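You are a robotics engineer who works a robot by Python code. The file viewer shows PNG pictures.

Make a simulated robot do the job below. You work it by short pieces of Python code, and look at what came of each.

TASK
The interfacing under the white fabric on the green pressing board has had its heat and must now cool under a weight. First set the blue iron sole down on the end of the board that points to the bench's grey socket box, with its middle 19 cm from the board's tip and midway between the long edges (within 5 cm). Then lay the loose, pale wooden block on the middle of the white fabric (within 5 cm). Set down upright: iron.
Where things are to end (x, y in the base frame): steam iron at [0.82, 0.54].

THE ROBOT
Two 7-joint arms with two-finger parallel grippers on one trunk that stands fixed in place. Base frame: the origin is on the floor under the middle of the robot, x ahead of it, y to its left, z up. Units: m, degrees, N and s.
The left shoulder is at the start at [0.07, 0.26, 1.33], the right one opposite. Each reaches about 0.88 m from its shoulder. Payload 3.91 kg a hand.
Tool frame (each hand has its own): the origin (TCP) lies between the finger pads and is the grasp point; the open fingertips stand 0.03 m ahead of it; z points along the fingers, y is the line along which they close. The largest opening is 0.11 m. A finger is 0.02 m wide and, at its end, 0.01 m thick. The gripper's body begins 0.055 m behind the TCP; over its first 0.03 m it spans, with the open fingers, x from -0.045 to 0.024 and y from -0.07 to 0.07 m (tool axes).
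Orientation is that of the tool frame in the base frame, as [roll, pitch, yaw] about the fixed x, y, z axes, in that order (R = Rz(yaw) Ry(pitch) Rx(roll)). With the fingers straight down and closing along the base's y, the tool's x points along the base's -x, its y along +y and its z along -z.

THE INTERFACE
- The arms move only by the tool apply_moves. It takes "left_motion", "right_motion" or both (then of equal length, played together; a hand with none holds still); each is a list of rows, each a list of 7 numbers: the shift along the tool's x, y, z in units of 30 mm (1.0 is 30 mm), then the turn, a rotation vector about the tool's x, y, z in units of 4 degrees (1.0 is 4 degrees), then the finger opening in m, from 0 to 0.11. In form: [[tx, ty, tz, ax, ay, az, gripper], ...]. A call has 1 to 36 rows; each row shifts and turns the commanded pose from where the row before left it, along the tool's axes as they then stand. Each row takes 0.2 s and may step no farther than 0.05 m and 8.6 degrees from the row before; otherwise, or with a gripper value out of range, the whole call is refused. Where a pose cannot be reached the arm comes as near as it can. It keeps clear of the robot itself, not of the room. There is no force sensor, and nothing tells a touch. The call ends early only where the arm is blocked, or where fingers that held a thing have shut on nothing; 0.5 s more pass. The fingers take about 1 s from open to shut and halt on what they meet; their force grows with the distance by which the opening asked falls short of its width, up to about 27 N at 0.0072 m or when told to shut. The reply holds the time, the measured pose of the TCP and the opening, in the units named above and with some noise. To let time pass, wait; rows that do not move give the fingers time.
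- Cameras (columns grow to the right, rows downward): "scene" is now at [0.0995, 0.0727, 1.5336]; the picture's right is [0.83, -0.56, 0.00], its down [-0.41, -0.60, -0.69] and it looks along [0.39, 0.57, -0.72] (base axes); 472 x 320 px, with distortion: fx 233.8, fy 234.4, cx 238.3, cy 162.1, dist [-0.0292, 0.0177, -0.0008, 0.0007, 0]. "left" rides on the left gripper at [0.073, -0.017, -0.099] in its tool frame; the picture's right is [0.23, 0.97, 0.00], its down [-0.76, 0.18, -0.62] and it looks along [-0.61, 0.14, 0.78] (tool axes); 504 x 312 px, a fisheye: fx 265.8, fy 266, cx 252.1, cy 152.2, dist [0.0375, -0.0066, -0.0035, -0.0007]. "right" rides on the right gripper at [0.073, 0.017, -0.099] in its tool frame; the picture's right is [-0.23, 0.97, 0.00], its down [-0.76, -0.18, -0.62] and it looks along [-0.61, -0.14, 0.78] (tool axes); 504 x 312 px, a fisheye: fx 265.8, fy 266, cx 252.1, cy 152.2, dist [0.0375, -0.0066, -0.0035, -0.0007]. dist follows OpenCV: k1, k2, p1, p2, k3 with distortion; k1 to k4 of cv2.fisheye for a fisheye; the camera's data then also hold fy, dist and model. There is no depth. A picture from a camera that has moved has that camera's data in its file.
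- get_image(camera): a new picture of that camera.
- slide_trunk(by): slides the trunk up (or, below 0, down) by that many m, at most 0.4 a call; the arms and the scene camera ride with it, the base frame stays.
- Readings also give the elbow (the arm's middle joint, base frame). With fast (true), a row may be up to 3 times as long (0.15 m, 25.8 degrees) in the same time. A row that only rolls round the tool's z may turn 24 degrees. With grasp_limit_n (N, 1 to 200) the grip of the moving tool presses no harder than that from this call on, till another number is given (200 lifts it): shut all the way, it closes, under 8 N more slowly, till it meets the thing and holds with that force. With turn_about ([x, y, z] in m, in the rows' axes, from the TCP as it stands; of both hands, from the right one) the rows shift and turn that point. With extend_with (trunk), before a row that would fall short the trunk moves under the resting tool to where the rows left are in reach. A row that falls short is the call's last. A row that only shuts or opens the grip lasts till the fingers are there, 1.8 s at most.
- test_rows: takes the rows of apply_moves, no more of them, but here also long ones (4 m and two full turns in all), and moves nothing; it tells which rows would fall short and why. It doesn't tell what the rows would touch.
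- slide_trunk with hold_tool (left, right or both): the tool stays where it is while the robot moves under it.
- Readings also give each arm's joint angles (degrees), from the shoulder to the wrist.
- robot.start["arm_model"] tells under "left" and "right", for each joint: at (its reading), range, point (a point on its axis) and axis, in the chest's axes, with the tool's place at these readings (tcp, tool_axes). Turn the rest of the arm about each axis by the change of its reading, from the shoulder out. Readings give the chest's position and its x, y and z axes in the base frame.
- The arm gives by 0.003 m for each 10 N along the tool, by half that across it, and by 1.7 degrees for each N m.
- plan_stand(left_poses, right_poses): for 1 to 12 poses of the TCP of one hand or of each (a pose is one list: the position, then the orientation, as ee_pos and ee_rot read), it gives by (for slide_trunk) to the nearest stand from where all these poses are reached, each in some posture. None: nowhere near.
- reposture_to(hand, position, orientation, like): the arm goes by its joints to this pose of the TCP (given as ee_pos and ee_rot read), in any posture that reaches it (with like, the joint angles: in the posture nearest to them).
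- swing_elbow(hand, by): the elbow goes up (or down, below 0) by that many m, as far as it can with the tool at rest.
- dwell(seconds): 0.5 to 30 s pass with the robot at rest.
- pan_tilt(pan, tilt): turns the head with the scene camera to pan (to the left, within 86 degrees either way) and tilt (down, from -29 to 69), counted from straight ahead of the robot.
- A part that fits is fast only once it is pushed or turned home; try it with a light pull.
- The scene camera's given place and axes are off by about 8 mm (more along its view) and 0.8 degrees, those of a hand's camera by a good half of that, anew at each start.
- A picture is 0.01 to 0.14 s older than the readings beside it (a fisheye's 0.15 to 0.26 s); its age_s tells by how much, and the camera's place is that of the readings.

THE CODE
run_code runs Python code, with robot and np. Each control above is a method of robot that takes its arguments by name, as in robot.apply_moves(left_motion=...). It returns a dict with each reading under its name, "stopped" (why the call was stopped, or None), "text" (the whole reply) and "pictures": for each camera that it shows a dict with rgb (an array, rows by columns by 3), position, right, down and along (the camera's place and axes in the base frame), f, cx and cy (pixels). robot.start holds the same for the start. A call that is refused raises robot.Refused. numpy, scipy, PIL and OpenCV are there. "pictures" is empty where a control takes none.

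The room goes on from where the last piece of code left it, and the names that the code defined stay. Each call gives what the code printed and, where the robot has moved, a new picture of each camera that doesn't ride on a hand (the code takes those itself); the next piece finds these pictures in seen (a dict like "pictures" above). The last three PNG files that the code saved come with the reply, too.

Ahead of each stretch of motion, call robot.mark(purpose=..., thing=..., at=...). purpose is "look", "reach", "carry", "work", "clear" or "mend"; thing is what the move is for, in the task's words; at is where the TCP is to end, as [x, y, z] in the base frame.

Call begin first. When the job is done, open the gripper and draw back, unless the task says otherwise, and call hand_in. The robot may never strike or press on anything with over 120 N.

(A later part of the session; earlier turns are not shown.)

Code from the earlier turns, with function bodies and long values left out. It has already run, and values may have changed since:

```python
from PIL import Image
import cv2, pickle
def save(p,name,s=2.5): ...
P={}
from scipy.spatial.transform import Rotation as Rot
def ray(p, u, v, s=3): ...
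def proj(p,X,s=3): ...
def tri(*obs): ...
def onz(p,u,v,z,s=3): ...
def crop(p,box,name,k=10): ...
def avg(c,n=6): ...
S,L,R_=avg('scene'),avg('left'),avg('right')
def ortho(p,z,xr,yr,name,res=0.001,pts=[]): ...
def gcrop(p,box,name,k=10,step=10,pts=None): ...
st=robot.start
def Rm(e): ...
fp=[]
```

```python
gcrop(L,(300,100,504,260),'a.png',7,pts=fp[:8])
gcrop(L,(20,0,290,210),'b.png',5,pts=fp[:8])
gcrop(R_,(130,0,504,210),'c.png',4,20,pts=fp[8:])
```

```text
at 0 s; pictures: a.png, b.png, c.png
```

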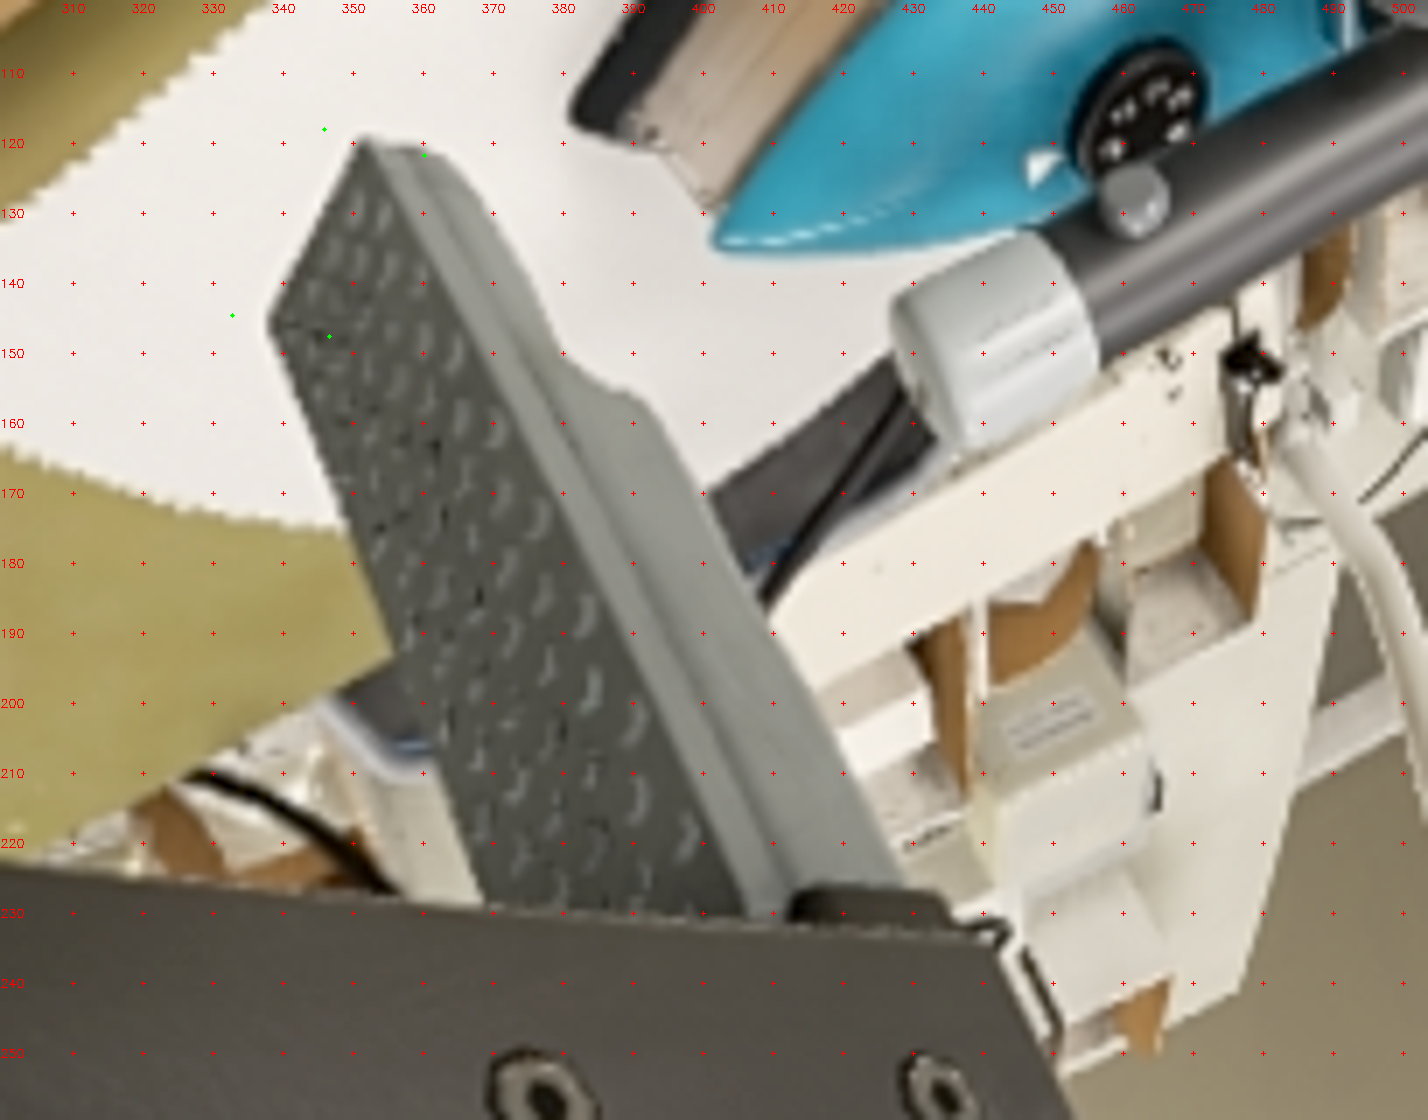

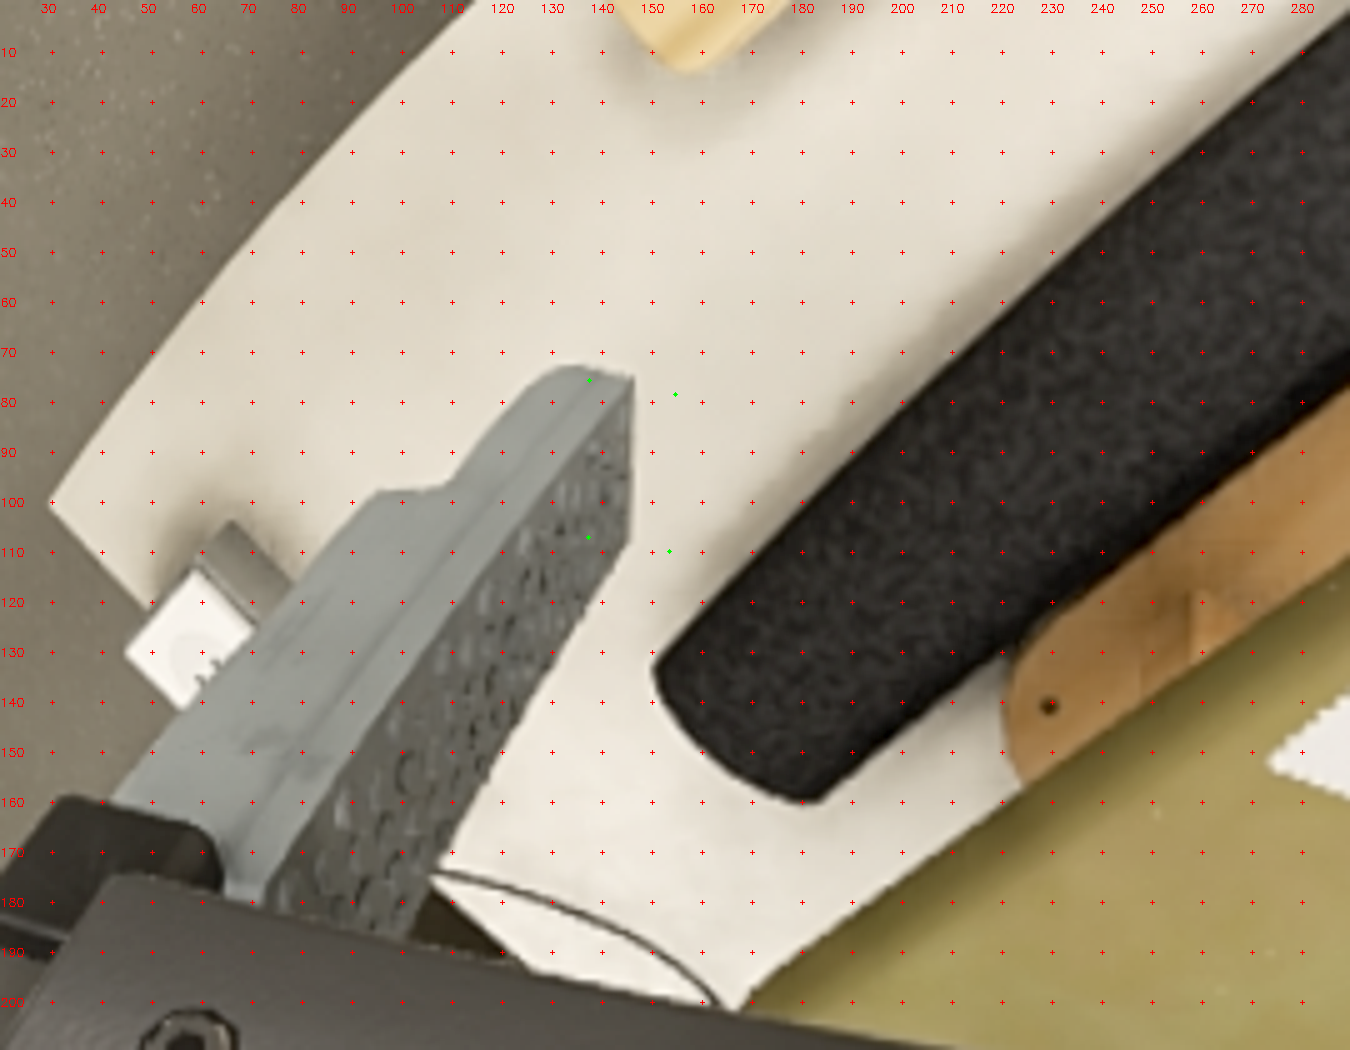

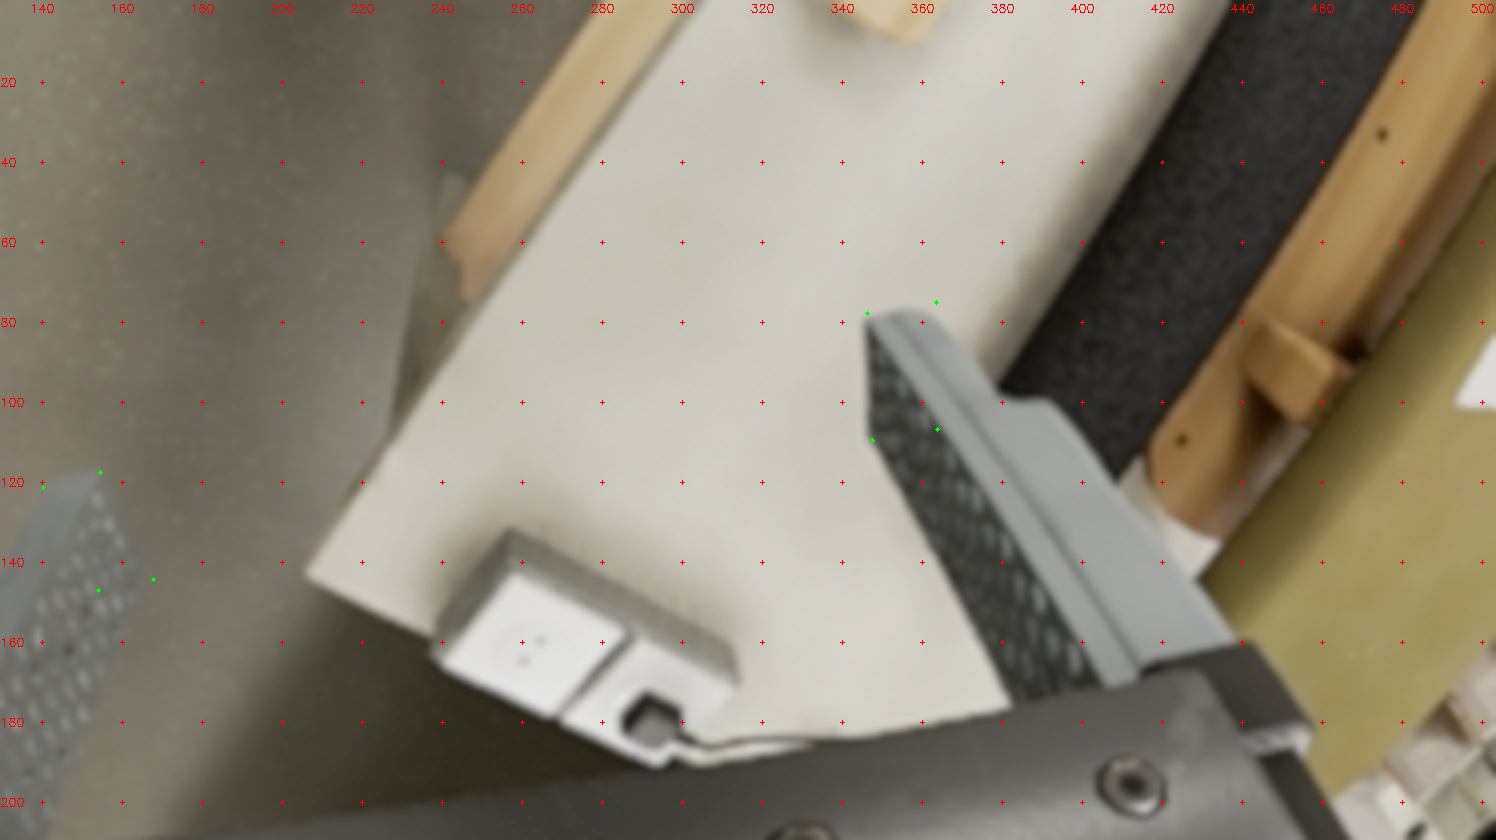

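```python
from scipy.optimize import least_squares
pics={'S':('scene',S),'L':('left',L),'R':('right',R_)}
rd=robot.get_image(camera='scene')
def toolpose(p,cam):
    return np.array(st[cam+'_ee_pos']),Rm(st[cam+'_ee_rot'])
def fpt(h,x,y): 
    t,Rr=toolpose(None,h); return t+Rr@[x,y,0.03]
anch=[('L',fpt('left',.01,.055),(351.5,119),1.5),('L',fpt('left',-.01,.055),(337.7,146),1.5),('L',fpt('left',.01,-.055),(146.3,74.8),1.5),('L',fpt('left',-.01,-.055),(145.5,108),1.5),
('R',fpt('right',.01,.055),(345.7,79),1.5),('R',fpt('right',-.01,.055),(346.5,109),1.5),('R',fpt('right',.01,-.055),(154.5,117),1.5),('R',fpt('right',-.01,-.055),(166,141),2),
('S',fpt('right',.01,.055),(379,163.3),1),('S',fpt('right',.01,-.055),(453.5,213),1),('S',fpt('left',0,-.059),(277.3,99.3),1),('S',fpt('left',0,.059),(245.5,78.5),1.5)]
tracks={
'screw1':{'S':(252.6,150.9),'L':(310,78.6),'R':(475,33.1)},
'screw2':{'S':(309.5,150),'L':(229.4,140.8),'R':(424.9,109.5)},
'fab_nr':{'S':(284.5,120.6),'L':(272.8,152.3),'R':(493.3,100.8)},
'benchc':{'S':(458.8,269.4),'L':(29.2,100),'R':(205.5,143)},
'boxb':{'S':(409.8,234),'L':(66,103.5),'R':(257,131.5)},
'soletip':{'S':(234,110.3),'L':(381.3,116.5)},
'solerear':{'S':(175.8,114.2),'L':(479,33.7)},
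'bluetip':{'S':(231.5,96.7),'L':(401.3,134.2)},
'dial':{'S':(205.7,88.3),'L':(463.7,117.3)},
'mark':{'S':(212.2,89.5),'L':(448.3,123)},
'button':{'S':(210.3,83),'L':(461.5,128.3)},
'captop':{'S':(216.3,80.7),'L':(452,142)},
'valve':{'S':(194.8,97.5),'L':(470.5,77.5)},
'nut':{'S':(193.6,89),'L':(482,86.5)},
'label':{'S':(221,71),'L':(450,203.3)},
'speck':{'S':(242.8,130.8),'L':(335.7,82)},
}
def corr(p,c):
    A=np.stack([p['right'],p['down'],p['along']],1)
    U,_,Vt=np.linalg.svd(A);A=U@Vt
    q=dict(p);q['position']=np.array(p['position'])+A@c[:3]
    B=A@Rot.from_rotvec(c[3:]).as_matrix()
    q['right'],q['down'],q['along']=B.T
    return q
def tri1(obs):
    A=np.zeros((3,3));b=np.zeros(3)
    for p,(u,v) in obs:
        o,d=ray(p,u,v,1);M=np.eye(3)-np.outer(d,d);A+=M;b+=M@o
    return np.linalg.solve(A,b)
cams=['scene','left','right']
def BA(verbose=True):
    global C,PT,Q
    names=list(tracks); pk=list(pics)
    x0=np.concatenate([np.zeros(18),np.zeros(6*len(pk))]+[tri1([(pics[k][1],uv) for k,uv in tracks[n].items()]) for n in names])
    def un(x):
        C={c:x[6*i:6*i+6] for i,c in enumerate(cams)}
        E={k:x[18+6*i:24+6*i] for i,k in enumerate(pk)}
        Q={k:corr(p,C[c]+E[k]) for k,(c,p) in pics.items()}
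        return C,E,Q,dict(zip(names,x[18+6*len(pk):].reshape(-1,3)))
    def f(x):
        C,E,Q,PT=un(x);r=[]
        r+=list(C['scene']/[.006,.006,.01,.01,.01,.01])
        for c in cams[1:]: r+=list(C[c]/[.003,.003,.005,.006,.006,.006])
        for k in pk: r+=list(E[k]/[.0006,.0006,.0006,.0015,.0015,.0015])
        for k,X,uv,s in anch: r+=list((proj(Q[k],X,1)[0]-uv)/s)
        for k in pk:
            ns=[n for n in names if k in tracks[n]]
            if ns: r+=list(((proj(Q[k],[PT[n] for n in ns],1)-np.array([tracks[n][k] for n in ns]))/0.6).ravel())
        return np.array(r)
    s=least_squares(f,x0,loss='soft_l1',x_scale=0.01)
    C,E,Q,PT=un(s.x)
    if verbose:
        print('cost',s.cost)
        for c in cams: print(c,(C[c][:3]*1000).round(1),np.degrees(C[c][3:]).round(2))
        for n in names: print(n,PT[n].round(4),{k:(proj(Q[k],PT[n],1)[0]-uv).round(1).tolist() for k,uv in tracks[n].items()})
        print([(k,(proj(Q[k],X,1)[0]-uv).round(1).tolist()) for k,X,uv,s_ in anch])
BA()
```

```text
cost 12.25610132540656
scene [10.1 -0.3 -8.6] [-0.4   0.08  0.68]
left [ 0.3 -1.2  9.9] [-0.11  0.09 -0.17]
right [ 0.6 -0.1 -0.7] [-0.2  -0.02 -0.36]
screw1 [0.5534 0.6102 0.8561] {'S': [0.0, 0.3], 'L': [0.0, -0.0], 'R': [0.2, 0.1]}
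screw2 [0.7521 0.4756 0.8573] {'S': [0.1, 0.2], 'L': [0.0, -0.2], 'R': [0.2, 0.2]}
fab_nr [0.6417 0.5425 1.0179] {'S': [0.0, -0.3], 'L': [-0.0, 0.3], 'R': [-0.2, -0.5]}
benchc [ 0.7493 -0.1061  0.8421] {'S': [-0.1, 0.2], 'L': [-0.1, -0.1], 'R': [0.1, 0.3]}
boxb [0.7407 0.0315 0.8439] {'S': [-0.2, -0.1], 'L': [-0.0, 0.3], 'R': [-0.4, -0.2]}
soletip [0.5227 0.6959 1.0231] {'S': [0.3, 0.0], 'L': [0.1, -0.1]}
solerear [0.3262 0.7982 1.0276] {'S': [-0.1, -0.1], 'L': [-0.0, 0.0]}
bluetip [0.5156 0.7022 1.0814] {'S': [-0.0, -0.0], 'L': [-0.0, 0.0]}
dial [0.4476 0.7694 1.1075] {'S': [-0.3, -0.2], 'L': [-0.1, -0.0]}
mark [0.4656 0.751  1.1041] {'S': [0.2, 0.1], 'L': [0.1, -0.0]}
button [0.4536 0.74   1.1387] {'S': [-0.1, -0.1], 'L': [-0.1, -0.0]}
captop [0.4746 0.7334 1.1435] {'S': [-0.1, -0.1], 'L': [-0.1, -0.0]}
valve [0.3931 0.7502 1.0975] {'S': [0.1, 0.1], 'L': [0.1, 0.0]}
nut [0.3926 0.7405 1.132 ] {'S': [1.1, 0.9], 'L': [0.4, 0.0]}
label [0.8873 1.4038 0.8049] {'S': [-0.0, -0.0], 'L': [-0.0, -0.0]}
speck [0.5    0.6088 0.9913] {'S': [-0.1, 0.0], 'L': [-0.0, 0.0]}
[('L', [-0.4, -1.1]), ('L', [-0.9, -0.0]), ('L', [0.5, -0.1]), ('L', [0.4, 0.5]), ('R', [-0.3, -1.0]), ('R', [0.2, 0.7]), ('R', [-0.2, -0.5]), ('R', [1.3, 2.0]), ('S', [0.9, 0.8]), ('S', [0.1, -0.4]), ('S', [-1.3, -1.3]), ('S', [-0.3, -0.8])]
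at 0 s; pictures: none, as the robot has not moved
```

```python
ortho(Q['S'],1.018,(0.1,1.15),(0.2,1.15),'a.png',pts=[(0.82,0.54)])
ortho(Q['S'],0.88,(0.15,0.75),(0.1,0.6),'b.png',res=0.0005)
def graspR(psi,phi,rho,camfwd=False):
    psi,phi,rho=np.radians([psi,phi,rho])
    a=np.array([np.cos(psi),np.sin(psi),0]);n=np.array([-a[1],a[0],0]);up=np.array([0,0,1.])
    d=np.sin(rho)*n-np.cos(rho)*up
    z=np.sin(phi)*a+np.cos(phi)*d
    y=np.cos(rho)*n+np.sin(rho)*up
    if camfwd:y=-y
    return np.stack([np.cross(y,z),y,z],1)
def eul(Rr): return Rot.from_matrix(Rr).as_euler('xyz',degrees=True)
def pose(t,Rr): return [float(v) for v in list(t)+list(eul(Rr))]
r=robot.plan_stand(left_poses=[pose([0.80,0.545,1.14],graspR(-33,0,0))]);print(r)
for psi,phi,rho in [(-33,0,30),(-33,0,45),(-33,20,30),(-33,25,35),(-15,20,20),(-15,25,20),(-15,30,20),(-15,30,25),(-15,35,25),(20,25,0),(20,30,0),(20,35,0),(20,40,0)]:
    out=[]
    for cf in (False,True):
        r=robot.plan_stand(left_poses=[pose([0.80,0.545,1.14],graspR(psi,phi,rho,cf)),pose([0.43,0.78,1.14],graspR(-42,phi,rho,cf))])
        out.append(r.get('by'))
    w=np.array([0.80,0.545,1.14])-0.19*graspR(psi,phi,rho)[:,2]
    print(psi,phi,rho,out,np.linalg.norm(w-[0.0704,0.26,1.329]).round(3))
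```

```text
{'stopped': None, 'text': 'by: None', 'by': None, 'pictures': {}}
-33 0 30 [None, None] 0.709
-33 0 45 [None, None] 0.681
-33 20 30 [None, None] 0.674
-33 25 35 [None, None] 0.658
-15 20 20 [None, None] 0.695
-15 25 20 [None, None] 0.684
-15 30 20 [None, None] 0.674
-15 30 25 [None, None] 0.667
-15 35 25 [None, None] 0.658
20 25 0 [None, None] 0.703
20 30 0 [None, None] 0.689
20 35 0 [None, None] 0.675
20 40 0 [None, None] 0.663
at 0 s; pictures: scene, a.png, b.png
```

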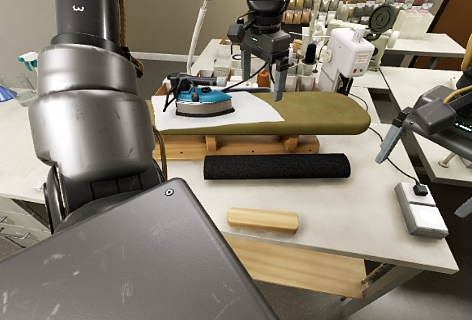

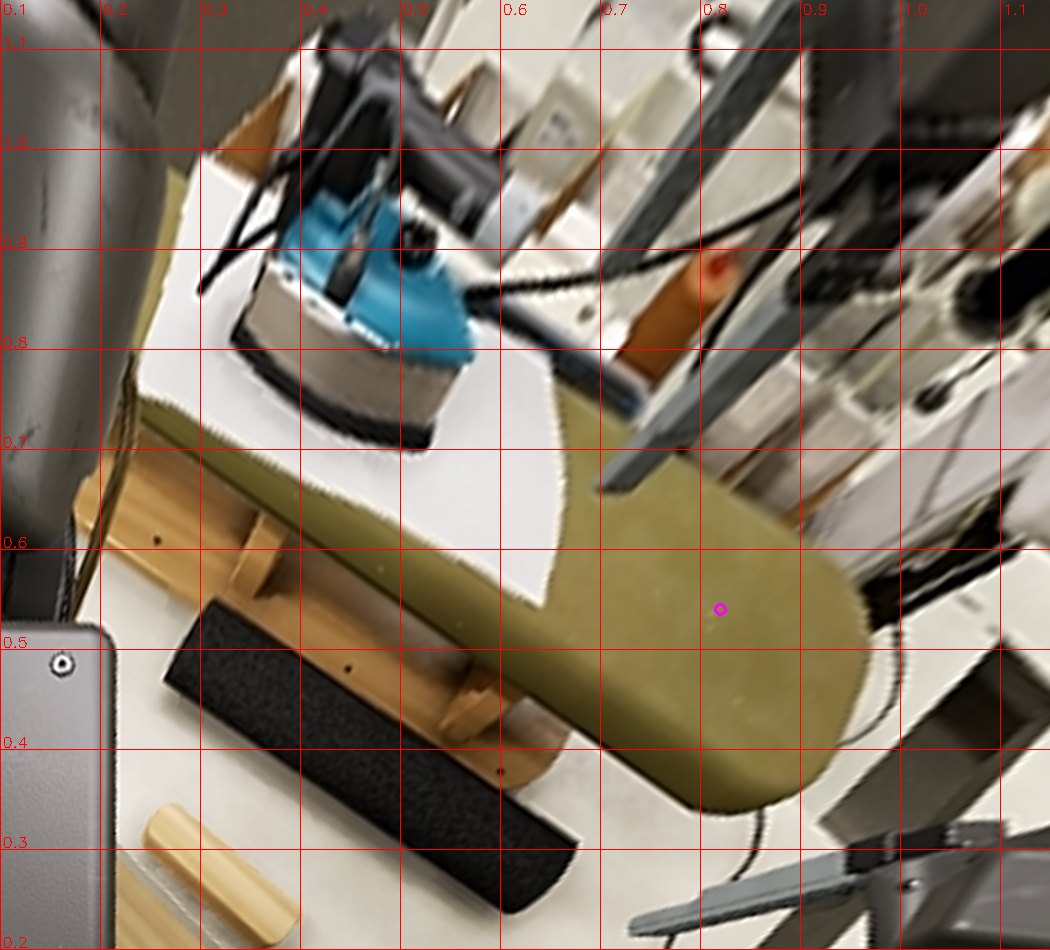

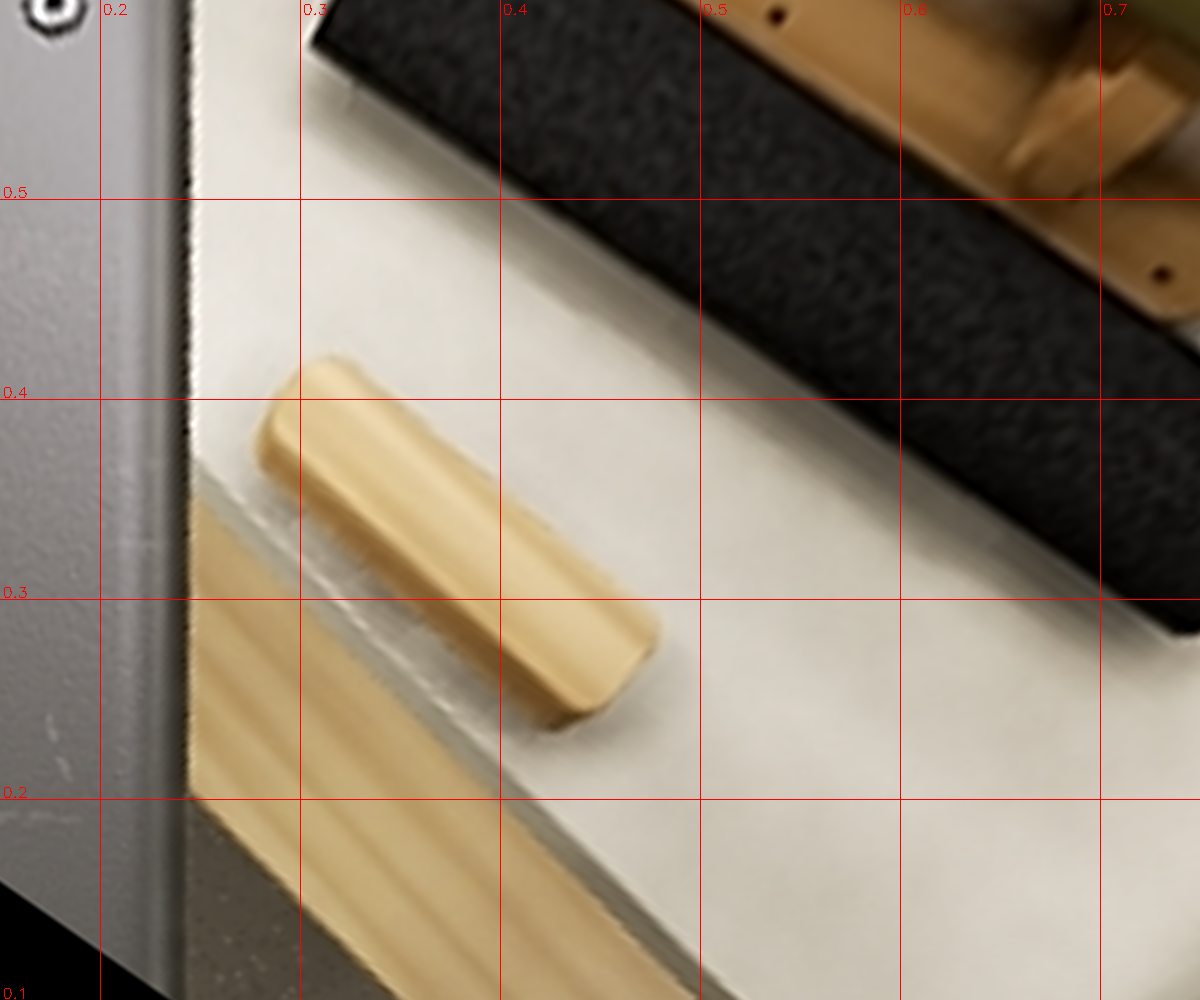

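```python
import time
AM=robot.start['arm_model']
def rotv(a,t):
    K=np.array([[0,-a[2],a[1]],[a[2],0,-a[0]],[-a[1],a[0],0]]);return np.eye(3)+np.sin(t)*K+(1-np.cos(t))*K@K
MM={h:{k:np.array(v,float) for k,v in AM[h].items()} for h in AM}
for h in MM: MM[h]['axis']/=np.linalg.norm(MM[h]['axis'],axis=1)[:,None]
def FK(q,h='left',cz=1.3292,full=False):
    m=MM[h];Rr=np.eye(3);t=np.array([0.0006,0.0001,cz]);ps=[];ax=[]
    for i in range(7):
        ps.append(Rr@m['point'][i]+t);ax.append(Rr@m['axis'][i])
        Ri=rotv(m['axis'][i],np.radians(q[i]-m['at'][i]))
        t=t+Rr@(m['point'][i]-Ri@m['point'][i]);Rr=Rr@Ri
    T=Rr@m['tcp']+t;O=Rr@m['tool_axes'].T
    return (T,O,np.array(ps),np.array(ax)) if full else (T,O)
def IK(t,O,q0,h='left',cz=1.3292,marg=3,it=80):
    lo,hi=MM[h]['range'][:,0]+marg,MM[h]['range'][:,1]-marg
    q=np.clip(np.array(q0,float),lo,hi)
    for _ in range(it):
        T,Oq,ps,ax=FK(q,h,cz,True)
        e=np.concatenate([t-T,0.3*Rot.from_matrix(O@Oq.T).as_rotvec()])
        if np.linalg.norm(e)<2e-4:break
        J=np.concatenate([np.cross(ax,T-ps).T,0.3*ax.T])
        for k in range(3):
            dq=np.degrees(J.T@np.linalg.solve(J@J.T+(1e-4+0.02*np.linalg.norm(e))*np.eye(6),e))
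            bad=((q<=lo+1e-6)&(dq<-1e-9))|((q>=hi-1e-6)&(dq>1e-9))
            if not bad.any():break
            J[:,bad]=0
        dq*=min(1,15/max(np.abs(dq).max(),1e-9))
        q=np.clip(q+dq,lo,hi)
    return q,np.linalg.norm(e)
q0=np.array(st['left_joint angles'])
for j4 in (2,5,10,15,20,30,40,50):
    print(j4,[np.linalg.norm(np.diff(FK([0,0,0,j4,j5,0,0],full=True)[2][[1,5]],axis=0)).round(3) for j5 in (-80,-60,-30,0,30,60,80)])
print(FK([0,0,0,2,0,0,0],full=True))
rng=np.random.default_rng(0)
def bestIK(t,O,n=6,cz=1.3292,h='left'):
    res=[IK(t,O,q0,h,cz)]
    for i in range(n):
        if min(r[1] for r in res)<3e-4:break
        res.append(IK(t,O,rng.uniform(MM[h]['range'][:,0],MM[h]['range'][:,1]),h,cz))
    return min(res,key=lambda r:r[1])
t0=time.time()
for psi,phi,rho in [(-33,0,30),(-33,0,45),(-33,20,30),(-33,25,35),(-15,25,20),(-15,30,25),(20,35,0),(20,40,0)]:
    a=bestIK(np.array([0.80,0.545,1.14]),graspR(psi,phi,rho));b=bestIK(np.array([0.43,0.78,1.14]),graspR(-42,phi,rho))
    print(psi,phi,rho,a[0].round(),round(a[1],4),b[0].round(),round(b[1],4))
print(time.time()-t0)
```

```text
2 [np.float64(0.63), np.float64(0.654), np.float64(0.68), np.float64(0.689), np.float64(0.68), np.float64(0.654), np.float64(0.63)]
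5 [np.float64(0.631), np.float64(0.655), np.float64(0.681), np.float64(0.69), np.float64(0.681), np.float64(0.655), np.float64(0.631)]
10 [np.float64(0.632), np.float64(0.656), np.float64(0.682), np.float64(0.691), np.float64(0.682), np.float64(0.656), np.float64(0.632)]
15 [np.float64(0.632), np.float64(0.655), np.float64(0.681), np.float64(0.69), np.float64(0.681), np.float64(0.655), np.float64(0.632)]
20 [np.float64(0.63), np.float64(0.654), np.float64(0.679), np.float64(0.688), np.float64(0.679), np.float64(0.654), np.float64(0.63)]
30 [np.float64(0.624), np.float64(0.647), np.float64(0.672), np.float64(0.681), np.float64(0.672), np.float64(0.647), np.float64(0.624)]
40 [np.float64(0.614), np.float64(0.636), np.float64(0.66), np.float64(0.668), np.float64(0.66), np.float64(0.636), np.float64(0.614)]
50 [np.float64(0.599), np.float64(0.62), np.float64(0.642), np.float64(0.65), np.float64(0.642), np.float64(0.62), np.float64(0.599)]
(array([0.08796347, 0.260154  , 0.45053877]), array([[-9.99385672e-01,  1.04952018e-04,  3.50478377e-02],
       [ 1.15768101e-04,  1.00000001e+00,  3.08251481e-04],
       [-3.50477427e-02,  3.12161601e-04, -9.99385653e-01]]), array([[0.0704    , 0.1875    , 1.3293    ],
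       [0.07040776, 0.2599    , 1.32930143],
       [0.07041592, 0.25999548, 1.21574607],
       [0.1014268 , 0.26002296, 0.95089631],
       [0.07847798, 0.26014051, 0.71791237],
       [0.08128498, 0.26020094, 0.64042142],
       [0.08315907, 0.26015291, 0.58545329]]), array([[ 0.00000000e+00, -9.99999955e-01, -2.99999987e-04],
       [ 9.99999995e-01, -7.21997710e-06,  1.00154958e-04],
       [-1.41108385e-04, -3.60410926e-04,  9.99999925e-01],
       [-1.03944728e-04, -9.99999945e-01, -3.13756011e-04],
       [ 9.99387635e-01, -1.69539555e-04,  3.49903852e-02],
       [-1.69662175e-04, -9.99999948e-01, -2.72703702e-04],
       [-3.50478355e-02, -3.08251460e-04,  9.99385588e-01]]))
-33 0 30 [ 86.  18. -20.   5.   0. -67. -45.] 0.018 [-13. 110. -11.  85. -48.  -1.  51.] 0.0
-33 0 45 [ 86.  19. -54.   7. -31. -54.  -0.] 0.0002 [  5. 107. -29.  96. -37. -21.  50.] 0.0
-33 20 30 [ 75.  15.  18.  29.  29. -65. -92.] 0.0 [ 20. 102. -35.  80. -40.  13.  37.] 0.0
-33 25 35 [  82.    9.   54.   30.   49.  -40. -136.] 0.0 [ 28. 104. -50.  83. -27.  14.  38.] 0.0
-15 25 20 [ 84.  25. -12.   8. -25. -58. -14.] 0.0001 [ -3. 101. -11.  67. -49.  28.  33.] 0.0001
-15 30 25 [102.  15. 143.  36.  28.  22. 169.] 0.0002 [ 21.  99. -34.  70. -43.  27.  31.] 0.0
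20 35 0 [  93.   23.  143.    9.   39.   35. -135.] 0.0002 [-49. 109.   5.  42. -31.  72.  49.] 0.0002
20 40 0 [ 70.  13.  20.  39.  28. -65. -35.] 0.0 [-50. 107.   8.  41. -26.  75.  52.] 0.0001
1.0629465579986572
at 0 s; pictures: none, as the robot has not moved
```

```python
def row(t0,R0,t1,R1,g):
    return [float(v) for v in list(R0.T@(np.array(t1)-t0)/0.03)+list(np.degrees(Rot.from_matrix(R0.T@R1).as_rotvec())/4)+[g]]
def rows_thru(t,Rr,wps):
    out=[]
    for t1,R1,g in wps:
        out.append(row(t,Rr,t1,R1,g));t,Rr=np.array(t1,float),R1
    return out
tl,Rl=np.array(st['left_ee_pos']),Rm(st['left_ee_rot'])
for psi,phi,rho in [(-33,0,45),(-33,0,60),(-33,20,30),(-33,25,35),(-15,25,20),(-15,30,25),(20,35,0),(20,40,0),(20,60,0)]:
    a=robot.plan_stand(left_poses=[pose([0.80,0.545,1.14],graspR(psi,phi,rho))])['by']
    b=robot.plan_stand(left_poses=[pose([0.43,0.78,1.14],graspR(-42,phi,rho))])['by']
    Ra,Rb=graspR(-42,phi,rho),graspR(psi,phi,rho)
    r=robot.test_rows(left_motion=rows_thru(tl,Rl,[(np.array([.43,.78,1.14])-0.1*Ra[:,2],Ra,.06),([.43,.78,1.14],Ra,.06),([.43,.78,1.18],Ra,.06),([.8,.545,1.18],Rb,.06),([.8,.545,1.14],Rb,.06)]))
    print(psi,phi,rho,a,b,r['text'])
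print(r.keys())
```

```text
-33 0 45 None 0.0 every row is in reach
-33 0 60 None 0.0 every row is in reach
-33 20 30 None 0.0 every row is in reach
-33 25 35 None 0.0 every row is in reach
-15 25 20 None 0.0 left hand would fall short: row 4, 5 (row 4: joint 1, 2 at its end (1 is at the shoulder); short by 0.062 m and 4.0 degrees; another posture of the arm reaches the last pose; with extend_with the robot looks for a place from which the rows are in reach)
-15 30 25 None 0.0 every row is in reach
20 35 0 None 0.0 left hand would fall short: row 4, 5 (row 4: joint 1, 2 at its end (1 is at the shoulder); short by 0.046 m and 6.0 degrees; another posture of the arm reaches the last pose; with extend_with the robot looks for a place from which the rows are in reach)
20 40 0 None None left hand would fall short: row 4, 5 (row 4: joint 1, 2 at its end (1 is at the shoulder); short by 0.03 m and 4.0 degrees; another posture of the arm reaches the last pose; with extend_with the robot looks for a place from which the rows are in reach)
20 60 0 -0.1 None left hand would fall short: row 1, 2, 5 (row 1: the arm is stretched; short by 0.019 m and 4.0 degrees; another posture of the arm reaches the last pose; with extend_with the robot looks for a place from which the rows are in reach)
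dict_keys(['stopped', 'text', 'left hand would fall short', 'pictures'])
at 0 s; pictures: scene
```

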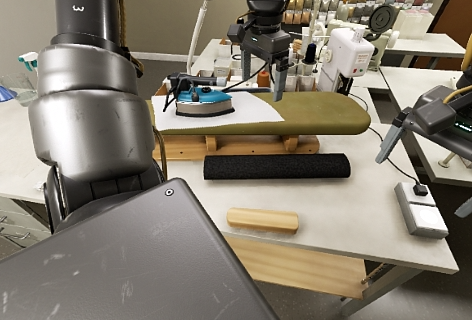

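```python
H0=np.array([0.437,0.772,1.143])
def trial(psi,phi,rho,goal=(0.802,0.537),cf=False,dep=0.012):
    Ra,Rb=graspR(-42,phi,rho,cf),graspR(psi,phi,rho,cf)
    A=H0-dep*Ra[:,2];B=np.array([goal[0],goal[1],H0[2]])-dep*Rb[:,2];u=np.array([0,0,0.04])
    r=robot.test_rows(left_motion=rows_thru(tl,Rl,[(A-0.12*Ra[:,2],Ra,.06),(A,Ra,.06),(A+u,Ra,.06),(B+u,Rb,.06),(B,Rb,.06)]))
    return r['text'],np.linalg.norm(B-0.19*Rb[:,2]-[0.0704,0.26,1.329])
import re
for psi in (-33,-15):
  for phi in (0,10,20,30):
    o=[]
    for rho in (10,20,30,40,50,60):
        tx,d=trial(psi,phi,rho)
        m=re.search(r'short by ([\d.]+)',tx)
        o.append(f"{rho}:{d:.3f} "+('OK   ' if 'every' in tx else ('J' if 'joint' in tx else 'S')+(m.group(1) if m else tx)))
    print(psi,phi,' | '.join(o))
tip=PT['soletip'];av=np.array([np.cos(np.radians(-42)),np.sin(np.radians(-42)),0]);nv=np.array([-av[1],av[0],0])
def onplane(p,uv,n0):
    o,d=ray(p,uv[0],uv[1],1);X=o+d*((tip-o)@nv+n0)/(d@nv);return np.array([(tip-X)@av,n0,X[2]]).round(3)
for uv in [(193.6,90),(192.5,83),(188,78.5),(184,77.5),(180,80),(177,88),(176,96)]: print('hose',onplane(Q['S'],uv,-0.046))
for uv in [(226,81),(216.3,81),(200,76),(200,84.5),(189,88),(180,73),(167,77),(205.7,88.3)]: print('axis',uv,onplane(Q['S'],uv,0))
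```

```text
-33 0 10:0.754 J0.212 | 20:0.728 J0.164 | 30:0.703 J0.129 | 40:0.683 OK    | 50:0.666 OK    | 60:0.655 OK   
-33 10 10:0.734 J0.156 | 20:0.707 J0.115 | 30:0.682 J0.081 | 40:0.661 OK    | 50:0.644 OK    | 60:0.633 OK   
-33 20 10:0.716 J0.094 | 20:0.689 J0.067 | 30:0.665 OK    | 40:0.645 OK    | 50:0.628 OK    | 60:0.617 OK   
-33 30 10:0.701 J0.073 | 20:0.676 J0.03 | 30:0.654 OK    | 40:0.634 OK    | 50:0.619 OK    | 60:0.608 OK   
-15 0 10:0.762 J0.22 | 20:0.744 J0.182 | 30:0.728 J0.157 | 40:0.715 S0.031 | 50:0.705 S0.013 | 60:0.700 S0.006
-15 10 10:0.734 J0.164 | 20:0.715 J0.131 | 30:0.698 J0.11 | 40:0.685 OK    | 50:0.675 OK    | 60:0.670 OK   
-15 20 10:0.707 J0.097 | 20:0.688 J0.079 | 30:0.672 OK    | 40:0.659 OK    | 50:0.649 OK    | 60:0.644 OK   
-15 30 10:0.684 J0.044 | 20:0.666 J0.034 | 30:0.650 OK    | 40:0.638 OK    | 50:0.628 OK    | 60:0.623 OK   
hose [ 0.133 -0.046  1.127]
hose [ 0.133 -0.046  1.153]
hose [ 0.146 -0.046  1.168]
hose [ 0.159 -0.046  1.171]
hose [ 0.175 -0.046  1.161]
hose [ 0.192 -0.046  1.131]
hose [ 0.202 -0.046  1.099]
axis (226, 81) [0.027 0.    1.142]
axis (216.3, 81) [0.062 0.    1.14 ]
axis (200, 76) [0.118 0.    1.155]
axis (200, 84.5) [0.122 0.    1.123]
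axis (189, 88) [0.166 0.    1.107]
axis (180, 73) [0.189 0.    1.163]
axis (167, 77) [0.24  0.    1.145]
axis (205.7, 88.3) [0.103 0.    1.109]
at 0 s; pictures: scene
```

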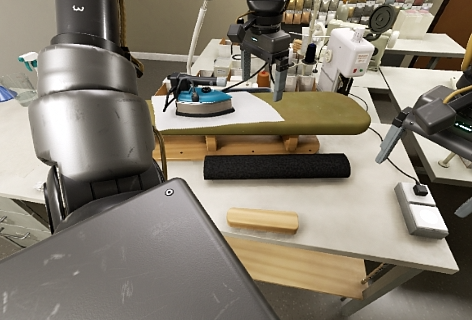

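```python
H0=np.array([0.437,0.772,1.140])
Rg=graspR(-42,24,22); pre=H0-0.135*Rg[:,2]
sols=[]
for i in range(150):
    q,e=IK(pre,Rg,rng.uniform(MM['left']['range'][:,0],MM['left']['range'][:,1]))
    if e<3e-4 and abs(q[2])<110: sols.append(q)
sols.sort(key=lambda q:q[1])
for q in sols[::2]:
    path=np.array([FK(q0+(q-q0)*s)[0] for s in np.linspace(0,1,21)])
    d=(pre-tl)/np.linalg.norm(pre-tl);dev=np.linalg.norm(np.cross(path-tl,d),axis=1).max()
    print(q.round(),FK(q,full=True)[2][3].round(2),'dev',dev.round(3),'minz',path[:,2].min().round(3))
print(pre)
```

```text
[145.  44.  98.  71.  74.  23. 107.] [0.22 0.54 1.53] dev 0.773 minz 1.114
[142.  44.  96.  70.  77.  21. 108.] [0.23 0.54 1.53] dev 0.771 minz 1.12
[140.  44.  94.  69.  80.  18. 110.] [0.23 0.54 1.52] dev 0.769 minz 1.127
[140.  44.  94.  69.  80.  18. 110.] [0.23 0.54 1.52] dev 0.769 minz 1.127
[139.  44.  94.  69.  81.  18. 110.] [0.24 0.54 1.52] dev 0.768 minz 1.129
[139.  44.  93.  69.  81.  18. 110.] [0.24 0.54 1.52] dev 0.768 minz 1.129
[155.  44. 105.  76.  58.  32.  98.] [0.18 0.54 1.55] dev 0.781 minz 1.085
[ 37. 102. -20.  69. -81.  18.  21.] [0.05 0.63 1.4 ] dev 0.072 minz 1.254
[ 37. 102. -20.  69. -81.  18.  21.] [0.05 0.63 1.4 ] dev 0.072 minz 1.254
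[ 37. 102. -20.  69. -81.  18.  21.] [0.05 0.63 1.4 ] dev 0.072 minz 1.254
[ 37. 102. -20.  69. -81.  18.  21.] [0.05 0.63 1.4 ] dev 0.072 minz 1.254
[ 37. 102. -20.  69. -81.  18.  21.] [0.05 0.63 1.4 ] dev 0.072 minz 1.254
[ 37. 102. -20.  69. -81.  18.  21.] [0.05 0.63 1.4 ] dev 0.072 minz 1.254
[ 37. 102. -20.  69. -81.  18.  21.] [0.05 0.63 1.4 ] dev 0.072 minz 1.254
[ 37. 102. -20.  69. -81.  18.  21.] [0.05 0.63 1.4 ] dev 0.072 minz 1.254
[ 34. 104. -22.  70. -76.  21.  23.] [0.05 0.63 1.41] dev 0.067 minz 1.254
[ 33. 105. -23.  71. -74.  23.  24.] [0.05 0.63 1.42] dev 0.064 minz 1.254
[ 29. 109. -28.  74. -66.  28.  29.] [0.04 0.62 1.44] dev 0.056 minz 1.254
[ 22. 116. -35.  78. -49.  35.  38.] [0.04 0.61 1.48] dev 0.043 minz 1.254
[  8. 126. -49.  82. -14.  41.  58.] [0.06 0.58 1.54] dev 0.039 minz 1.254
[  4. 129. -52.  83.  -4.  42.  64.] [0.07 0.57 1.55] dev 0.045 minz 1.254
[ -7. 133. -61.  82.  22.  41.  78.] [0.11 0.56 1.56] dev 0.067 minz 1.239
[-14. 135. -67.  80.  37.  38.  86.] [0.14 0.55 1.56] dev 0.084 minz 1.222
[-41. 136. -87.  69.  81.  18. 110.] [0.24 0.54 1.52] dev 0.143 minz 1.162
[-34. 136. -81.  72.  72.  25. 106.] [0.22 0.54 1.54] dev 0.129 minz 1.177
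[-34. 136. -81.  72.  71.  25. 105.] [0.21 0.54 1.54] dev 0.129 minz 1.177
[0.36528068 0.77440851 1.25434832]
at 0 s; pictures: none, as the robot has not moved
```

```python
from scipy.spatial.transform import Slerp
from scipy.ndimage import gaussian_filter1d
def plan(t,Rr,g0,wps,vs=0.04,va=7.0,blend=0.6,ramp=2.0,endramp=None):
    # smooth rows through waypoints (pos,R,gap[,step])
    ts=[np.array(t,float)]+[np.array(w[0],float) for w in wps];Rs=[Rr]+[w[1] for w in wps];gs=[g0]+[w[2] for w in wps]
    s=[0]
    for i in range(len(wps)):
        v=wps[i][3] if len(wps[i])>3 else vs
        s.append(s[-1]+max(np.linalg.norm(ts[i+1]-ts[i])/v,np.degrees(Rot.from_matrix(Rs[i].T@Rs[i+1]).magnitude())/va,1e-3))
    s=np.array(s);u=np.linspace(0,s[-1],1001)
    qs=Slerp(s,Rot.from_matrix(Rs))(u).as_quat()
    for i in range(1,len(qs)):
        if qs[i]@qs[i-1]<0: qs[i]*=-1
    D=np.column_stack([np.interp(u,s,np.array(ts)[:,k]) for k in range(3)]+[qs,np.interp(u,s,gs)])
    Dp=np.concatenate([2*D[0]-D[:0:-1],D,2*D[-1]-D[-2::-1]])
    D=gaussian_filter1d(Dp,min(blend/(u[1]-u[0]),200),axis=0)[1000:2001]
    er=endramp or ramp
    n=1
    while True:
        k=np.arange(n)+1;w=np.minimum(1,np.minimum(k/(ramp+1),(n+1-k)/(er+1)))
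        if w.sum()>=s[-1]:break
        n+=1
    uu=np.cumsum(w)/w.sum()*s[-1]
    E=np.column_stack([np.interp(uu,u,D[:,k]) for k in range(8)])
    pts=[(e[:3],Rot.from_quat(e[3:7]).as_matrix(),float(np.clip(e[7],0,0.11))) for e in E]
    return rows_thru(np.array(t,float),Rr,pts),pts
def show(r):
    print({k:r[k] for k in r if k in('stopped','time','chest position') or k.startswith('left')})
cur=dict(t=FK(q0)[0],R=Rl,g=0.11)
def go(wps,purpose,thing,test=True,extra={},**kw):
    rows,pts=plan(cur['t'],cur['R'],cur['g'],wps,**kw)
    if test:
        tx=robot.test_rows(left_motion=rows)['text']
        if 'every row' not in tx: print('NOT RUN',tx);return None
    robot.mark(purpose=purpose,thing=thing,at=[float(v) for v in wps[-1][0]])
    r=robot.apply_moves(left_motion=rows,**extra)
    cur.update(t=pts[-1][0],R=pts[-1][1],g=pts[-1][2]);show(r)
    print(len(rows),'rows; off by',(np.array(r['left_ee_pos'])-cur['t']).round(4),np.degrees(Rot.from_matrix(Rm(r['left_ee_rot'])@cur['R'].T).as_rotvec()).round(2))
    return r
Rg=graspR(-42,20,30); pre=H0-0.125*Rg[:,2]
r=go([(pre,Rg,0.07)],'reach','blue iron')
L1=avg('left');S1=avg('scene')
save(L1,'a.png',3);save(S1,'b.png',3)
```

```text
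{'stopped': None, 'time': 2.8, 'left_ee_pos': [0.365, 0.7573, 1.243], 'left_ee_rot': [148.1, 17.3, 127.4], 'left_finger_gap': 0.0701, 'left_joint angles': [39.4, 114.7, -43.2, 91.2, -50.8, 17.1, 39.3], 'left_elbow': [-0.0008, 0.6111, 1.4511], "left joints allow a turn about the tool's z of": [260.0, -140.0], 'chest position': [0.0005, 0.0001, 1.3294]}
11 rows; off by [-0.0009  0.0003  0.0013] [ 0.14 -0.3  -0.19]
at 3 s; pictures: scene, a.png, b.png
```

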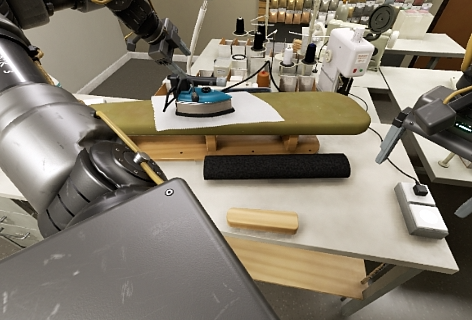

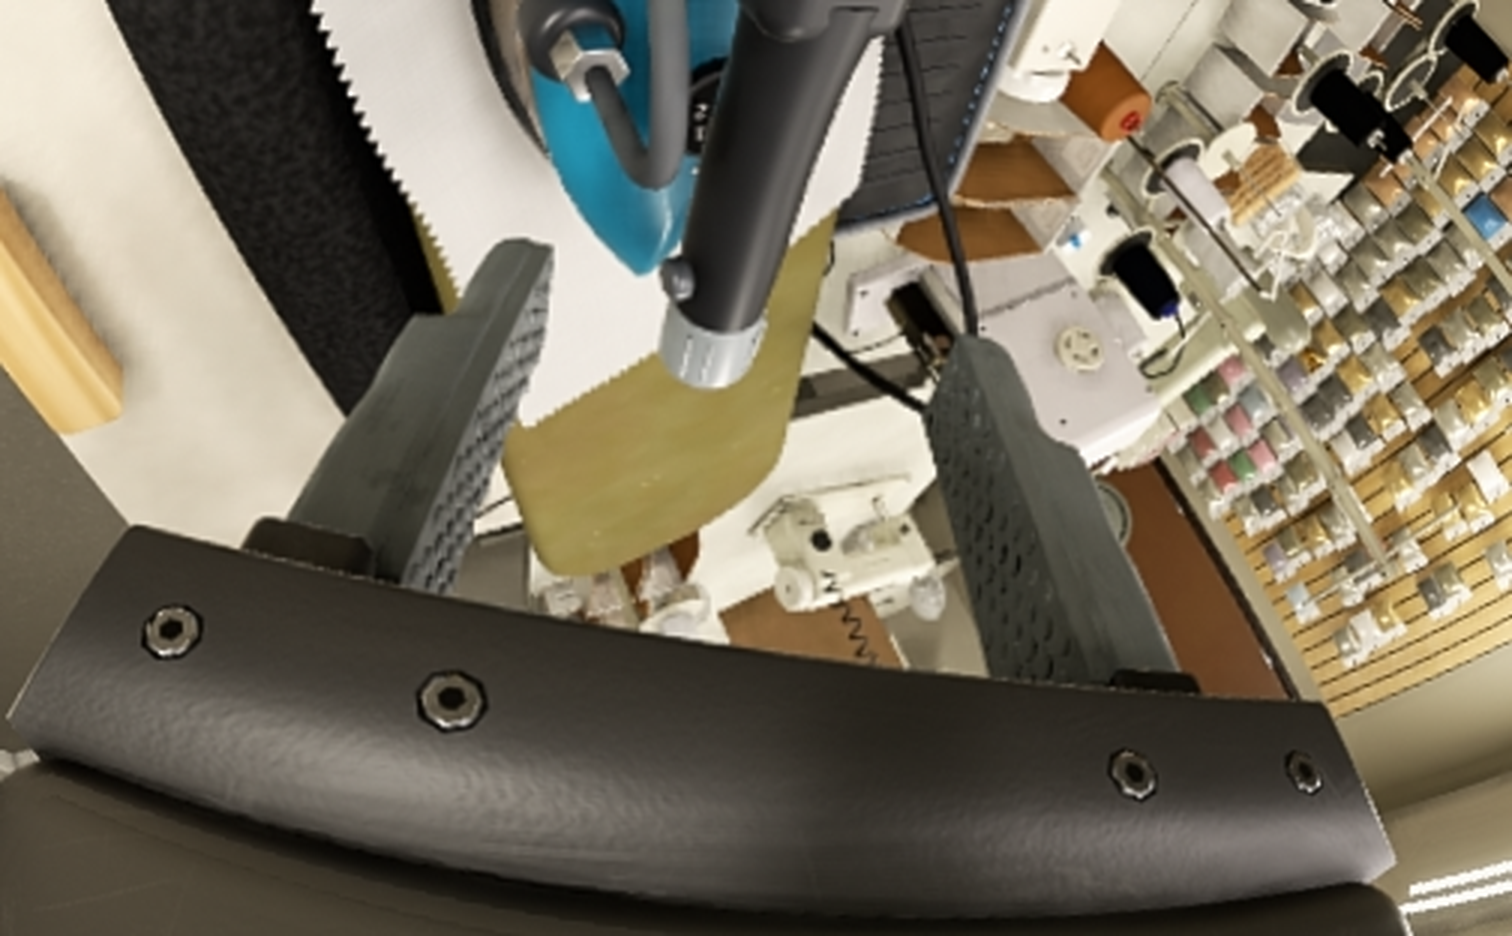

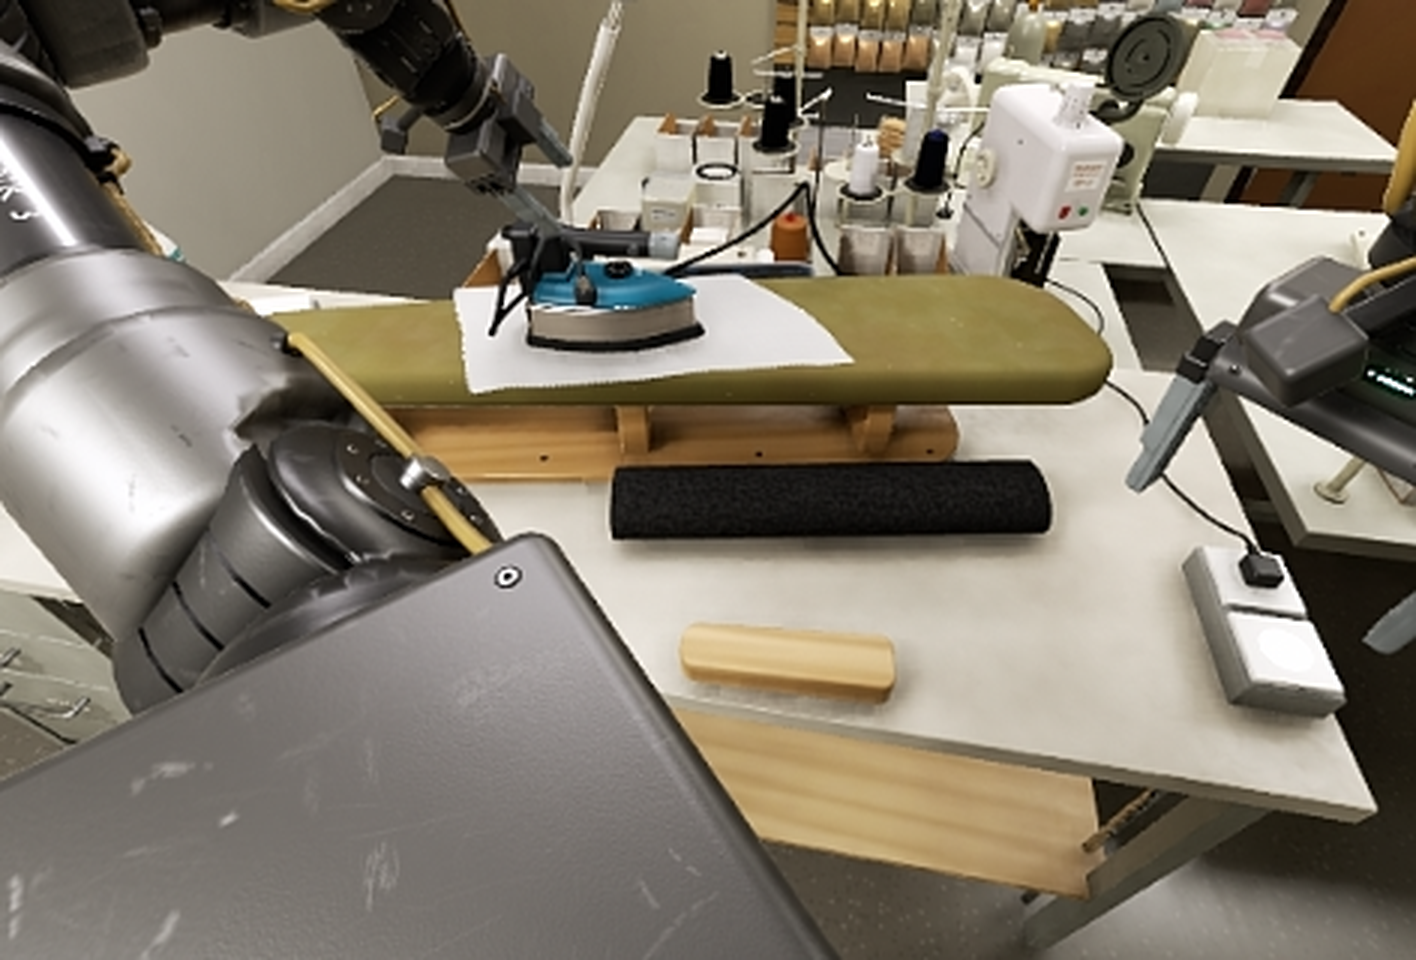

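```python
gcrop(L1,(150,0,310,150),'a.png',8)
gcrop(L1,(270,0,420,160),'b.png',7)
gcrop(S1,(230,10,390,110),'c.png',8)
```

```text
at 3 s; pictures: a.png, b.png, c.png
```

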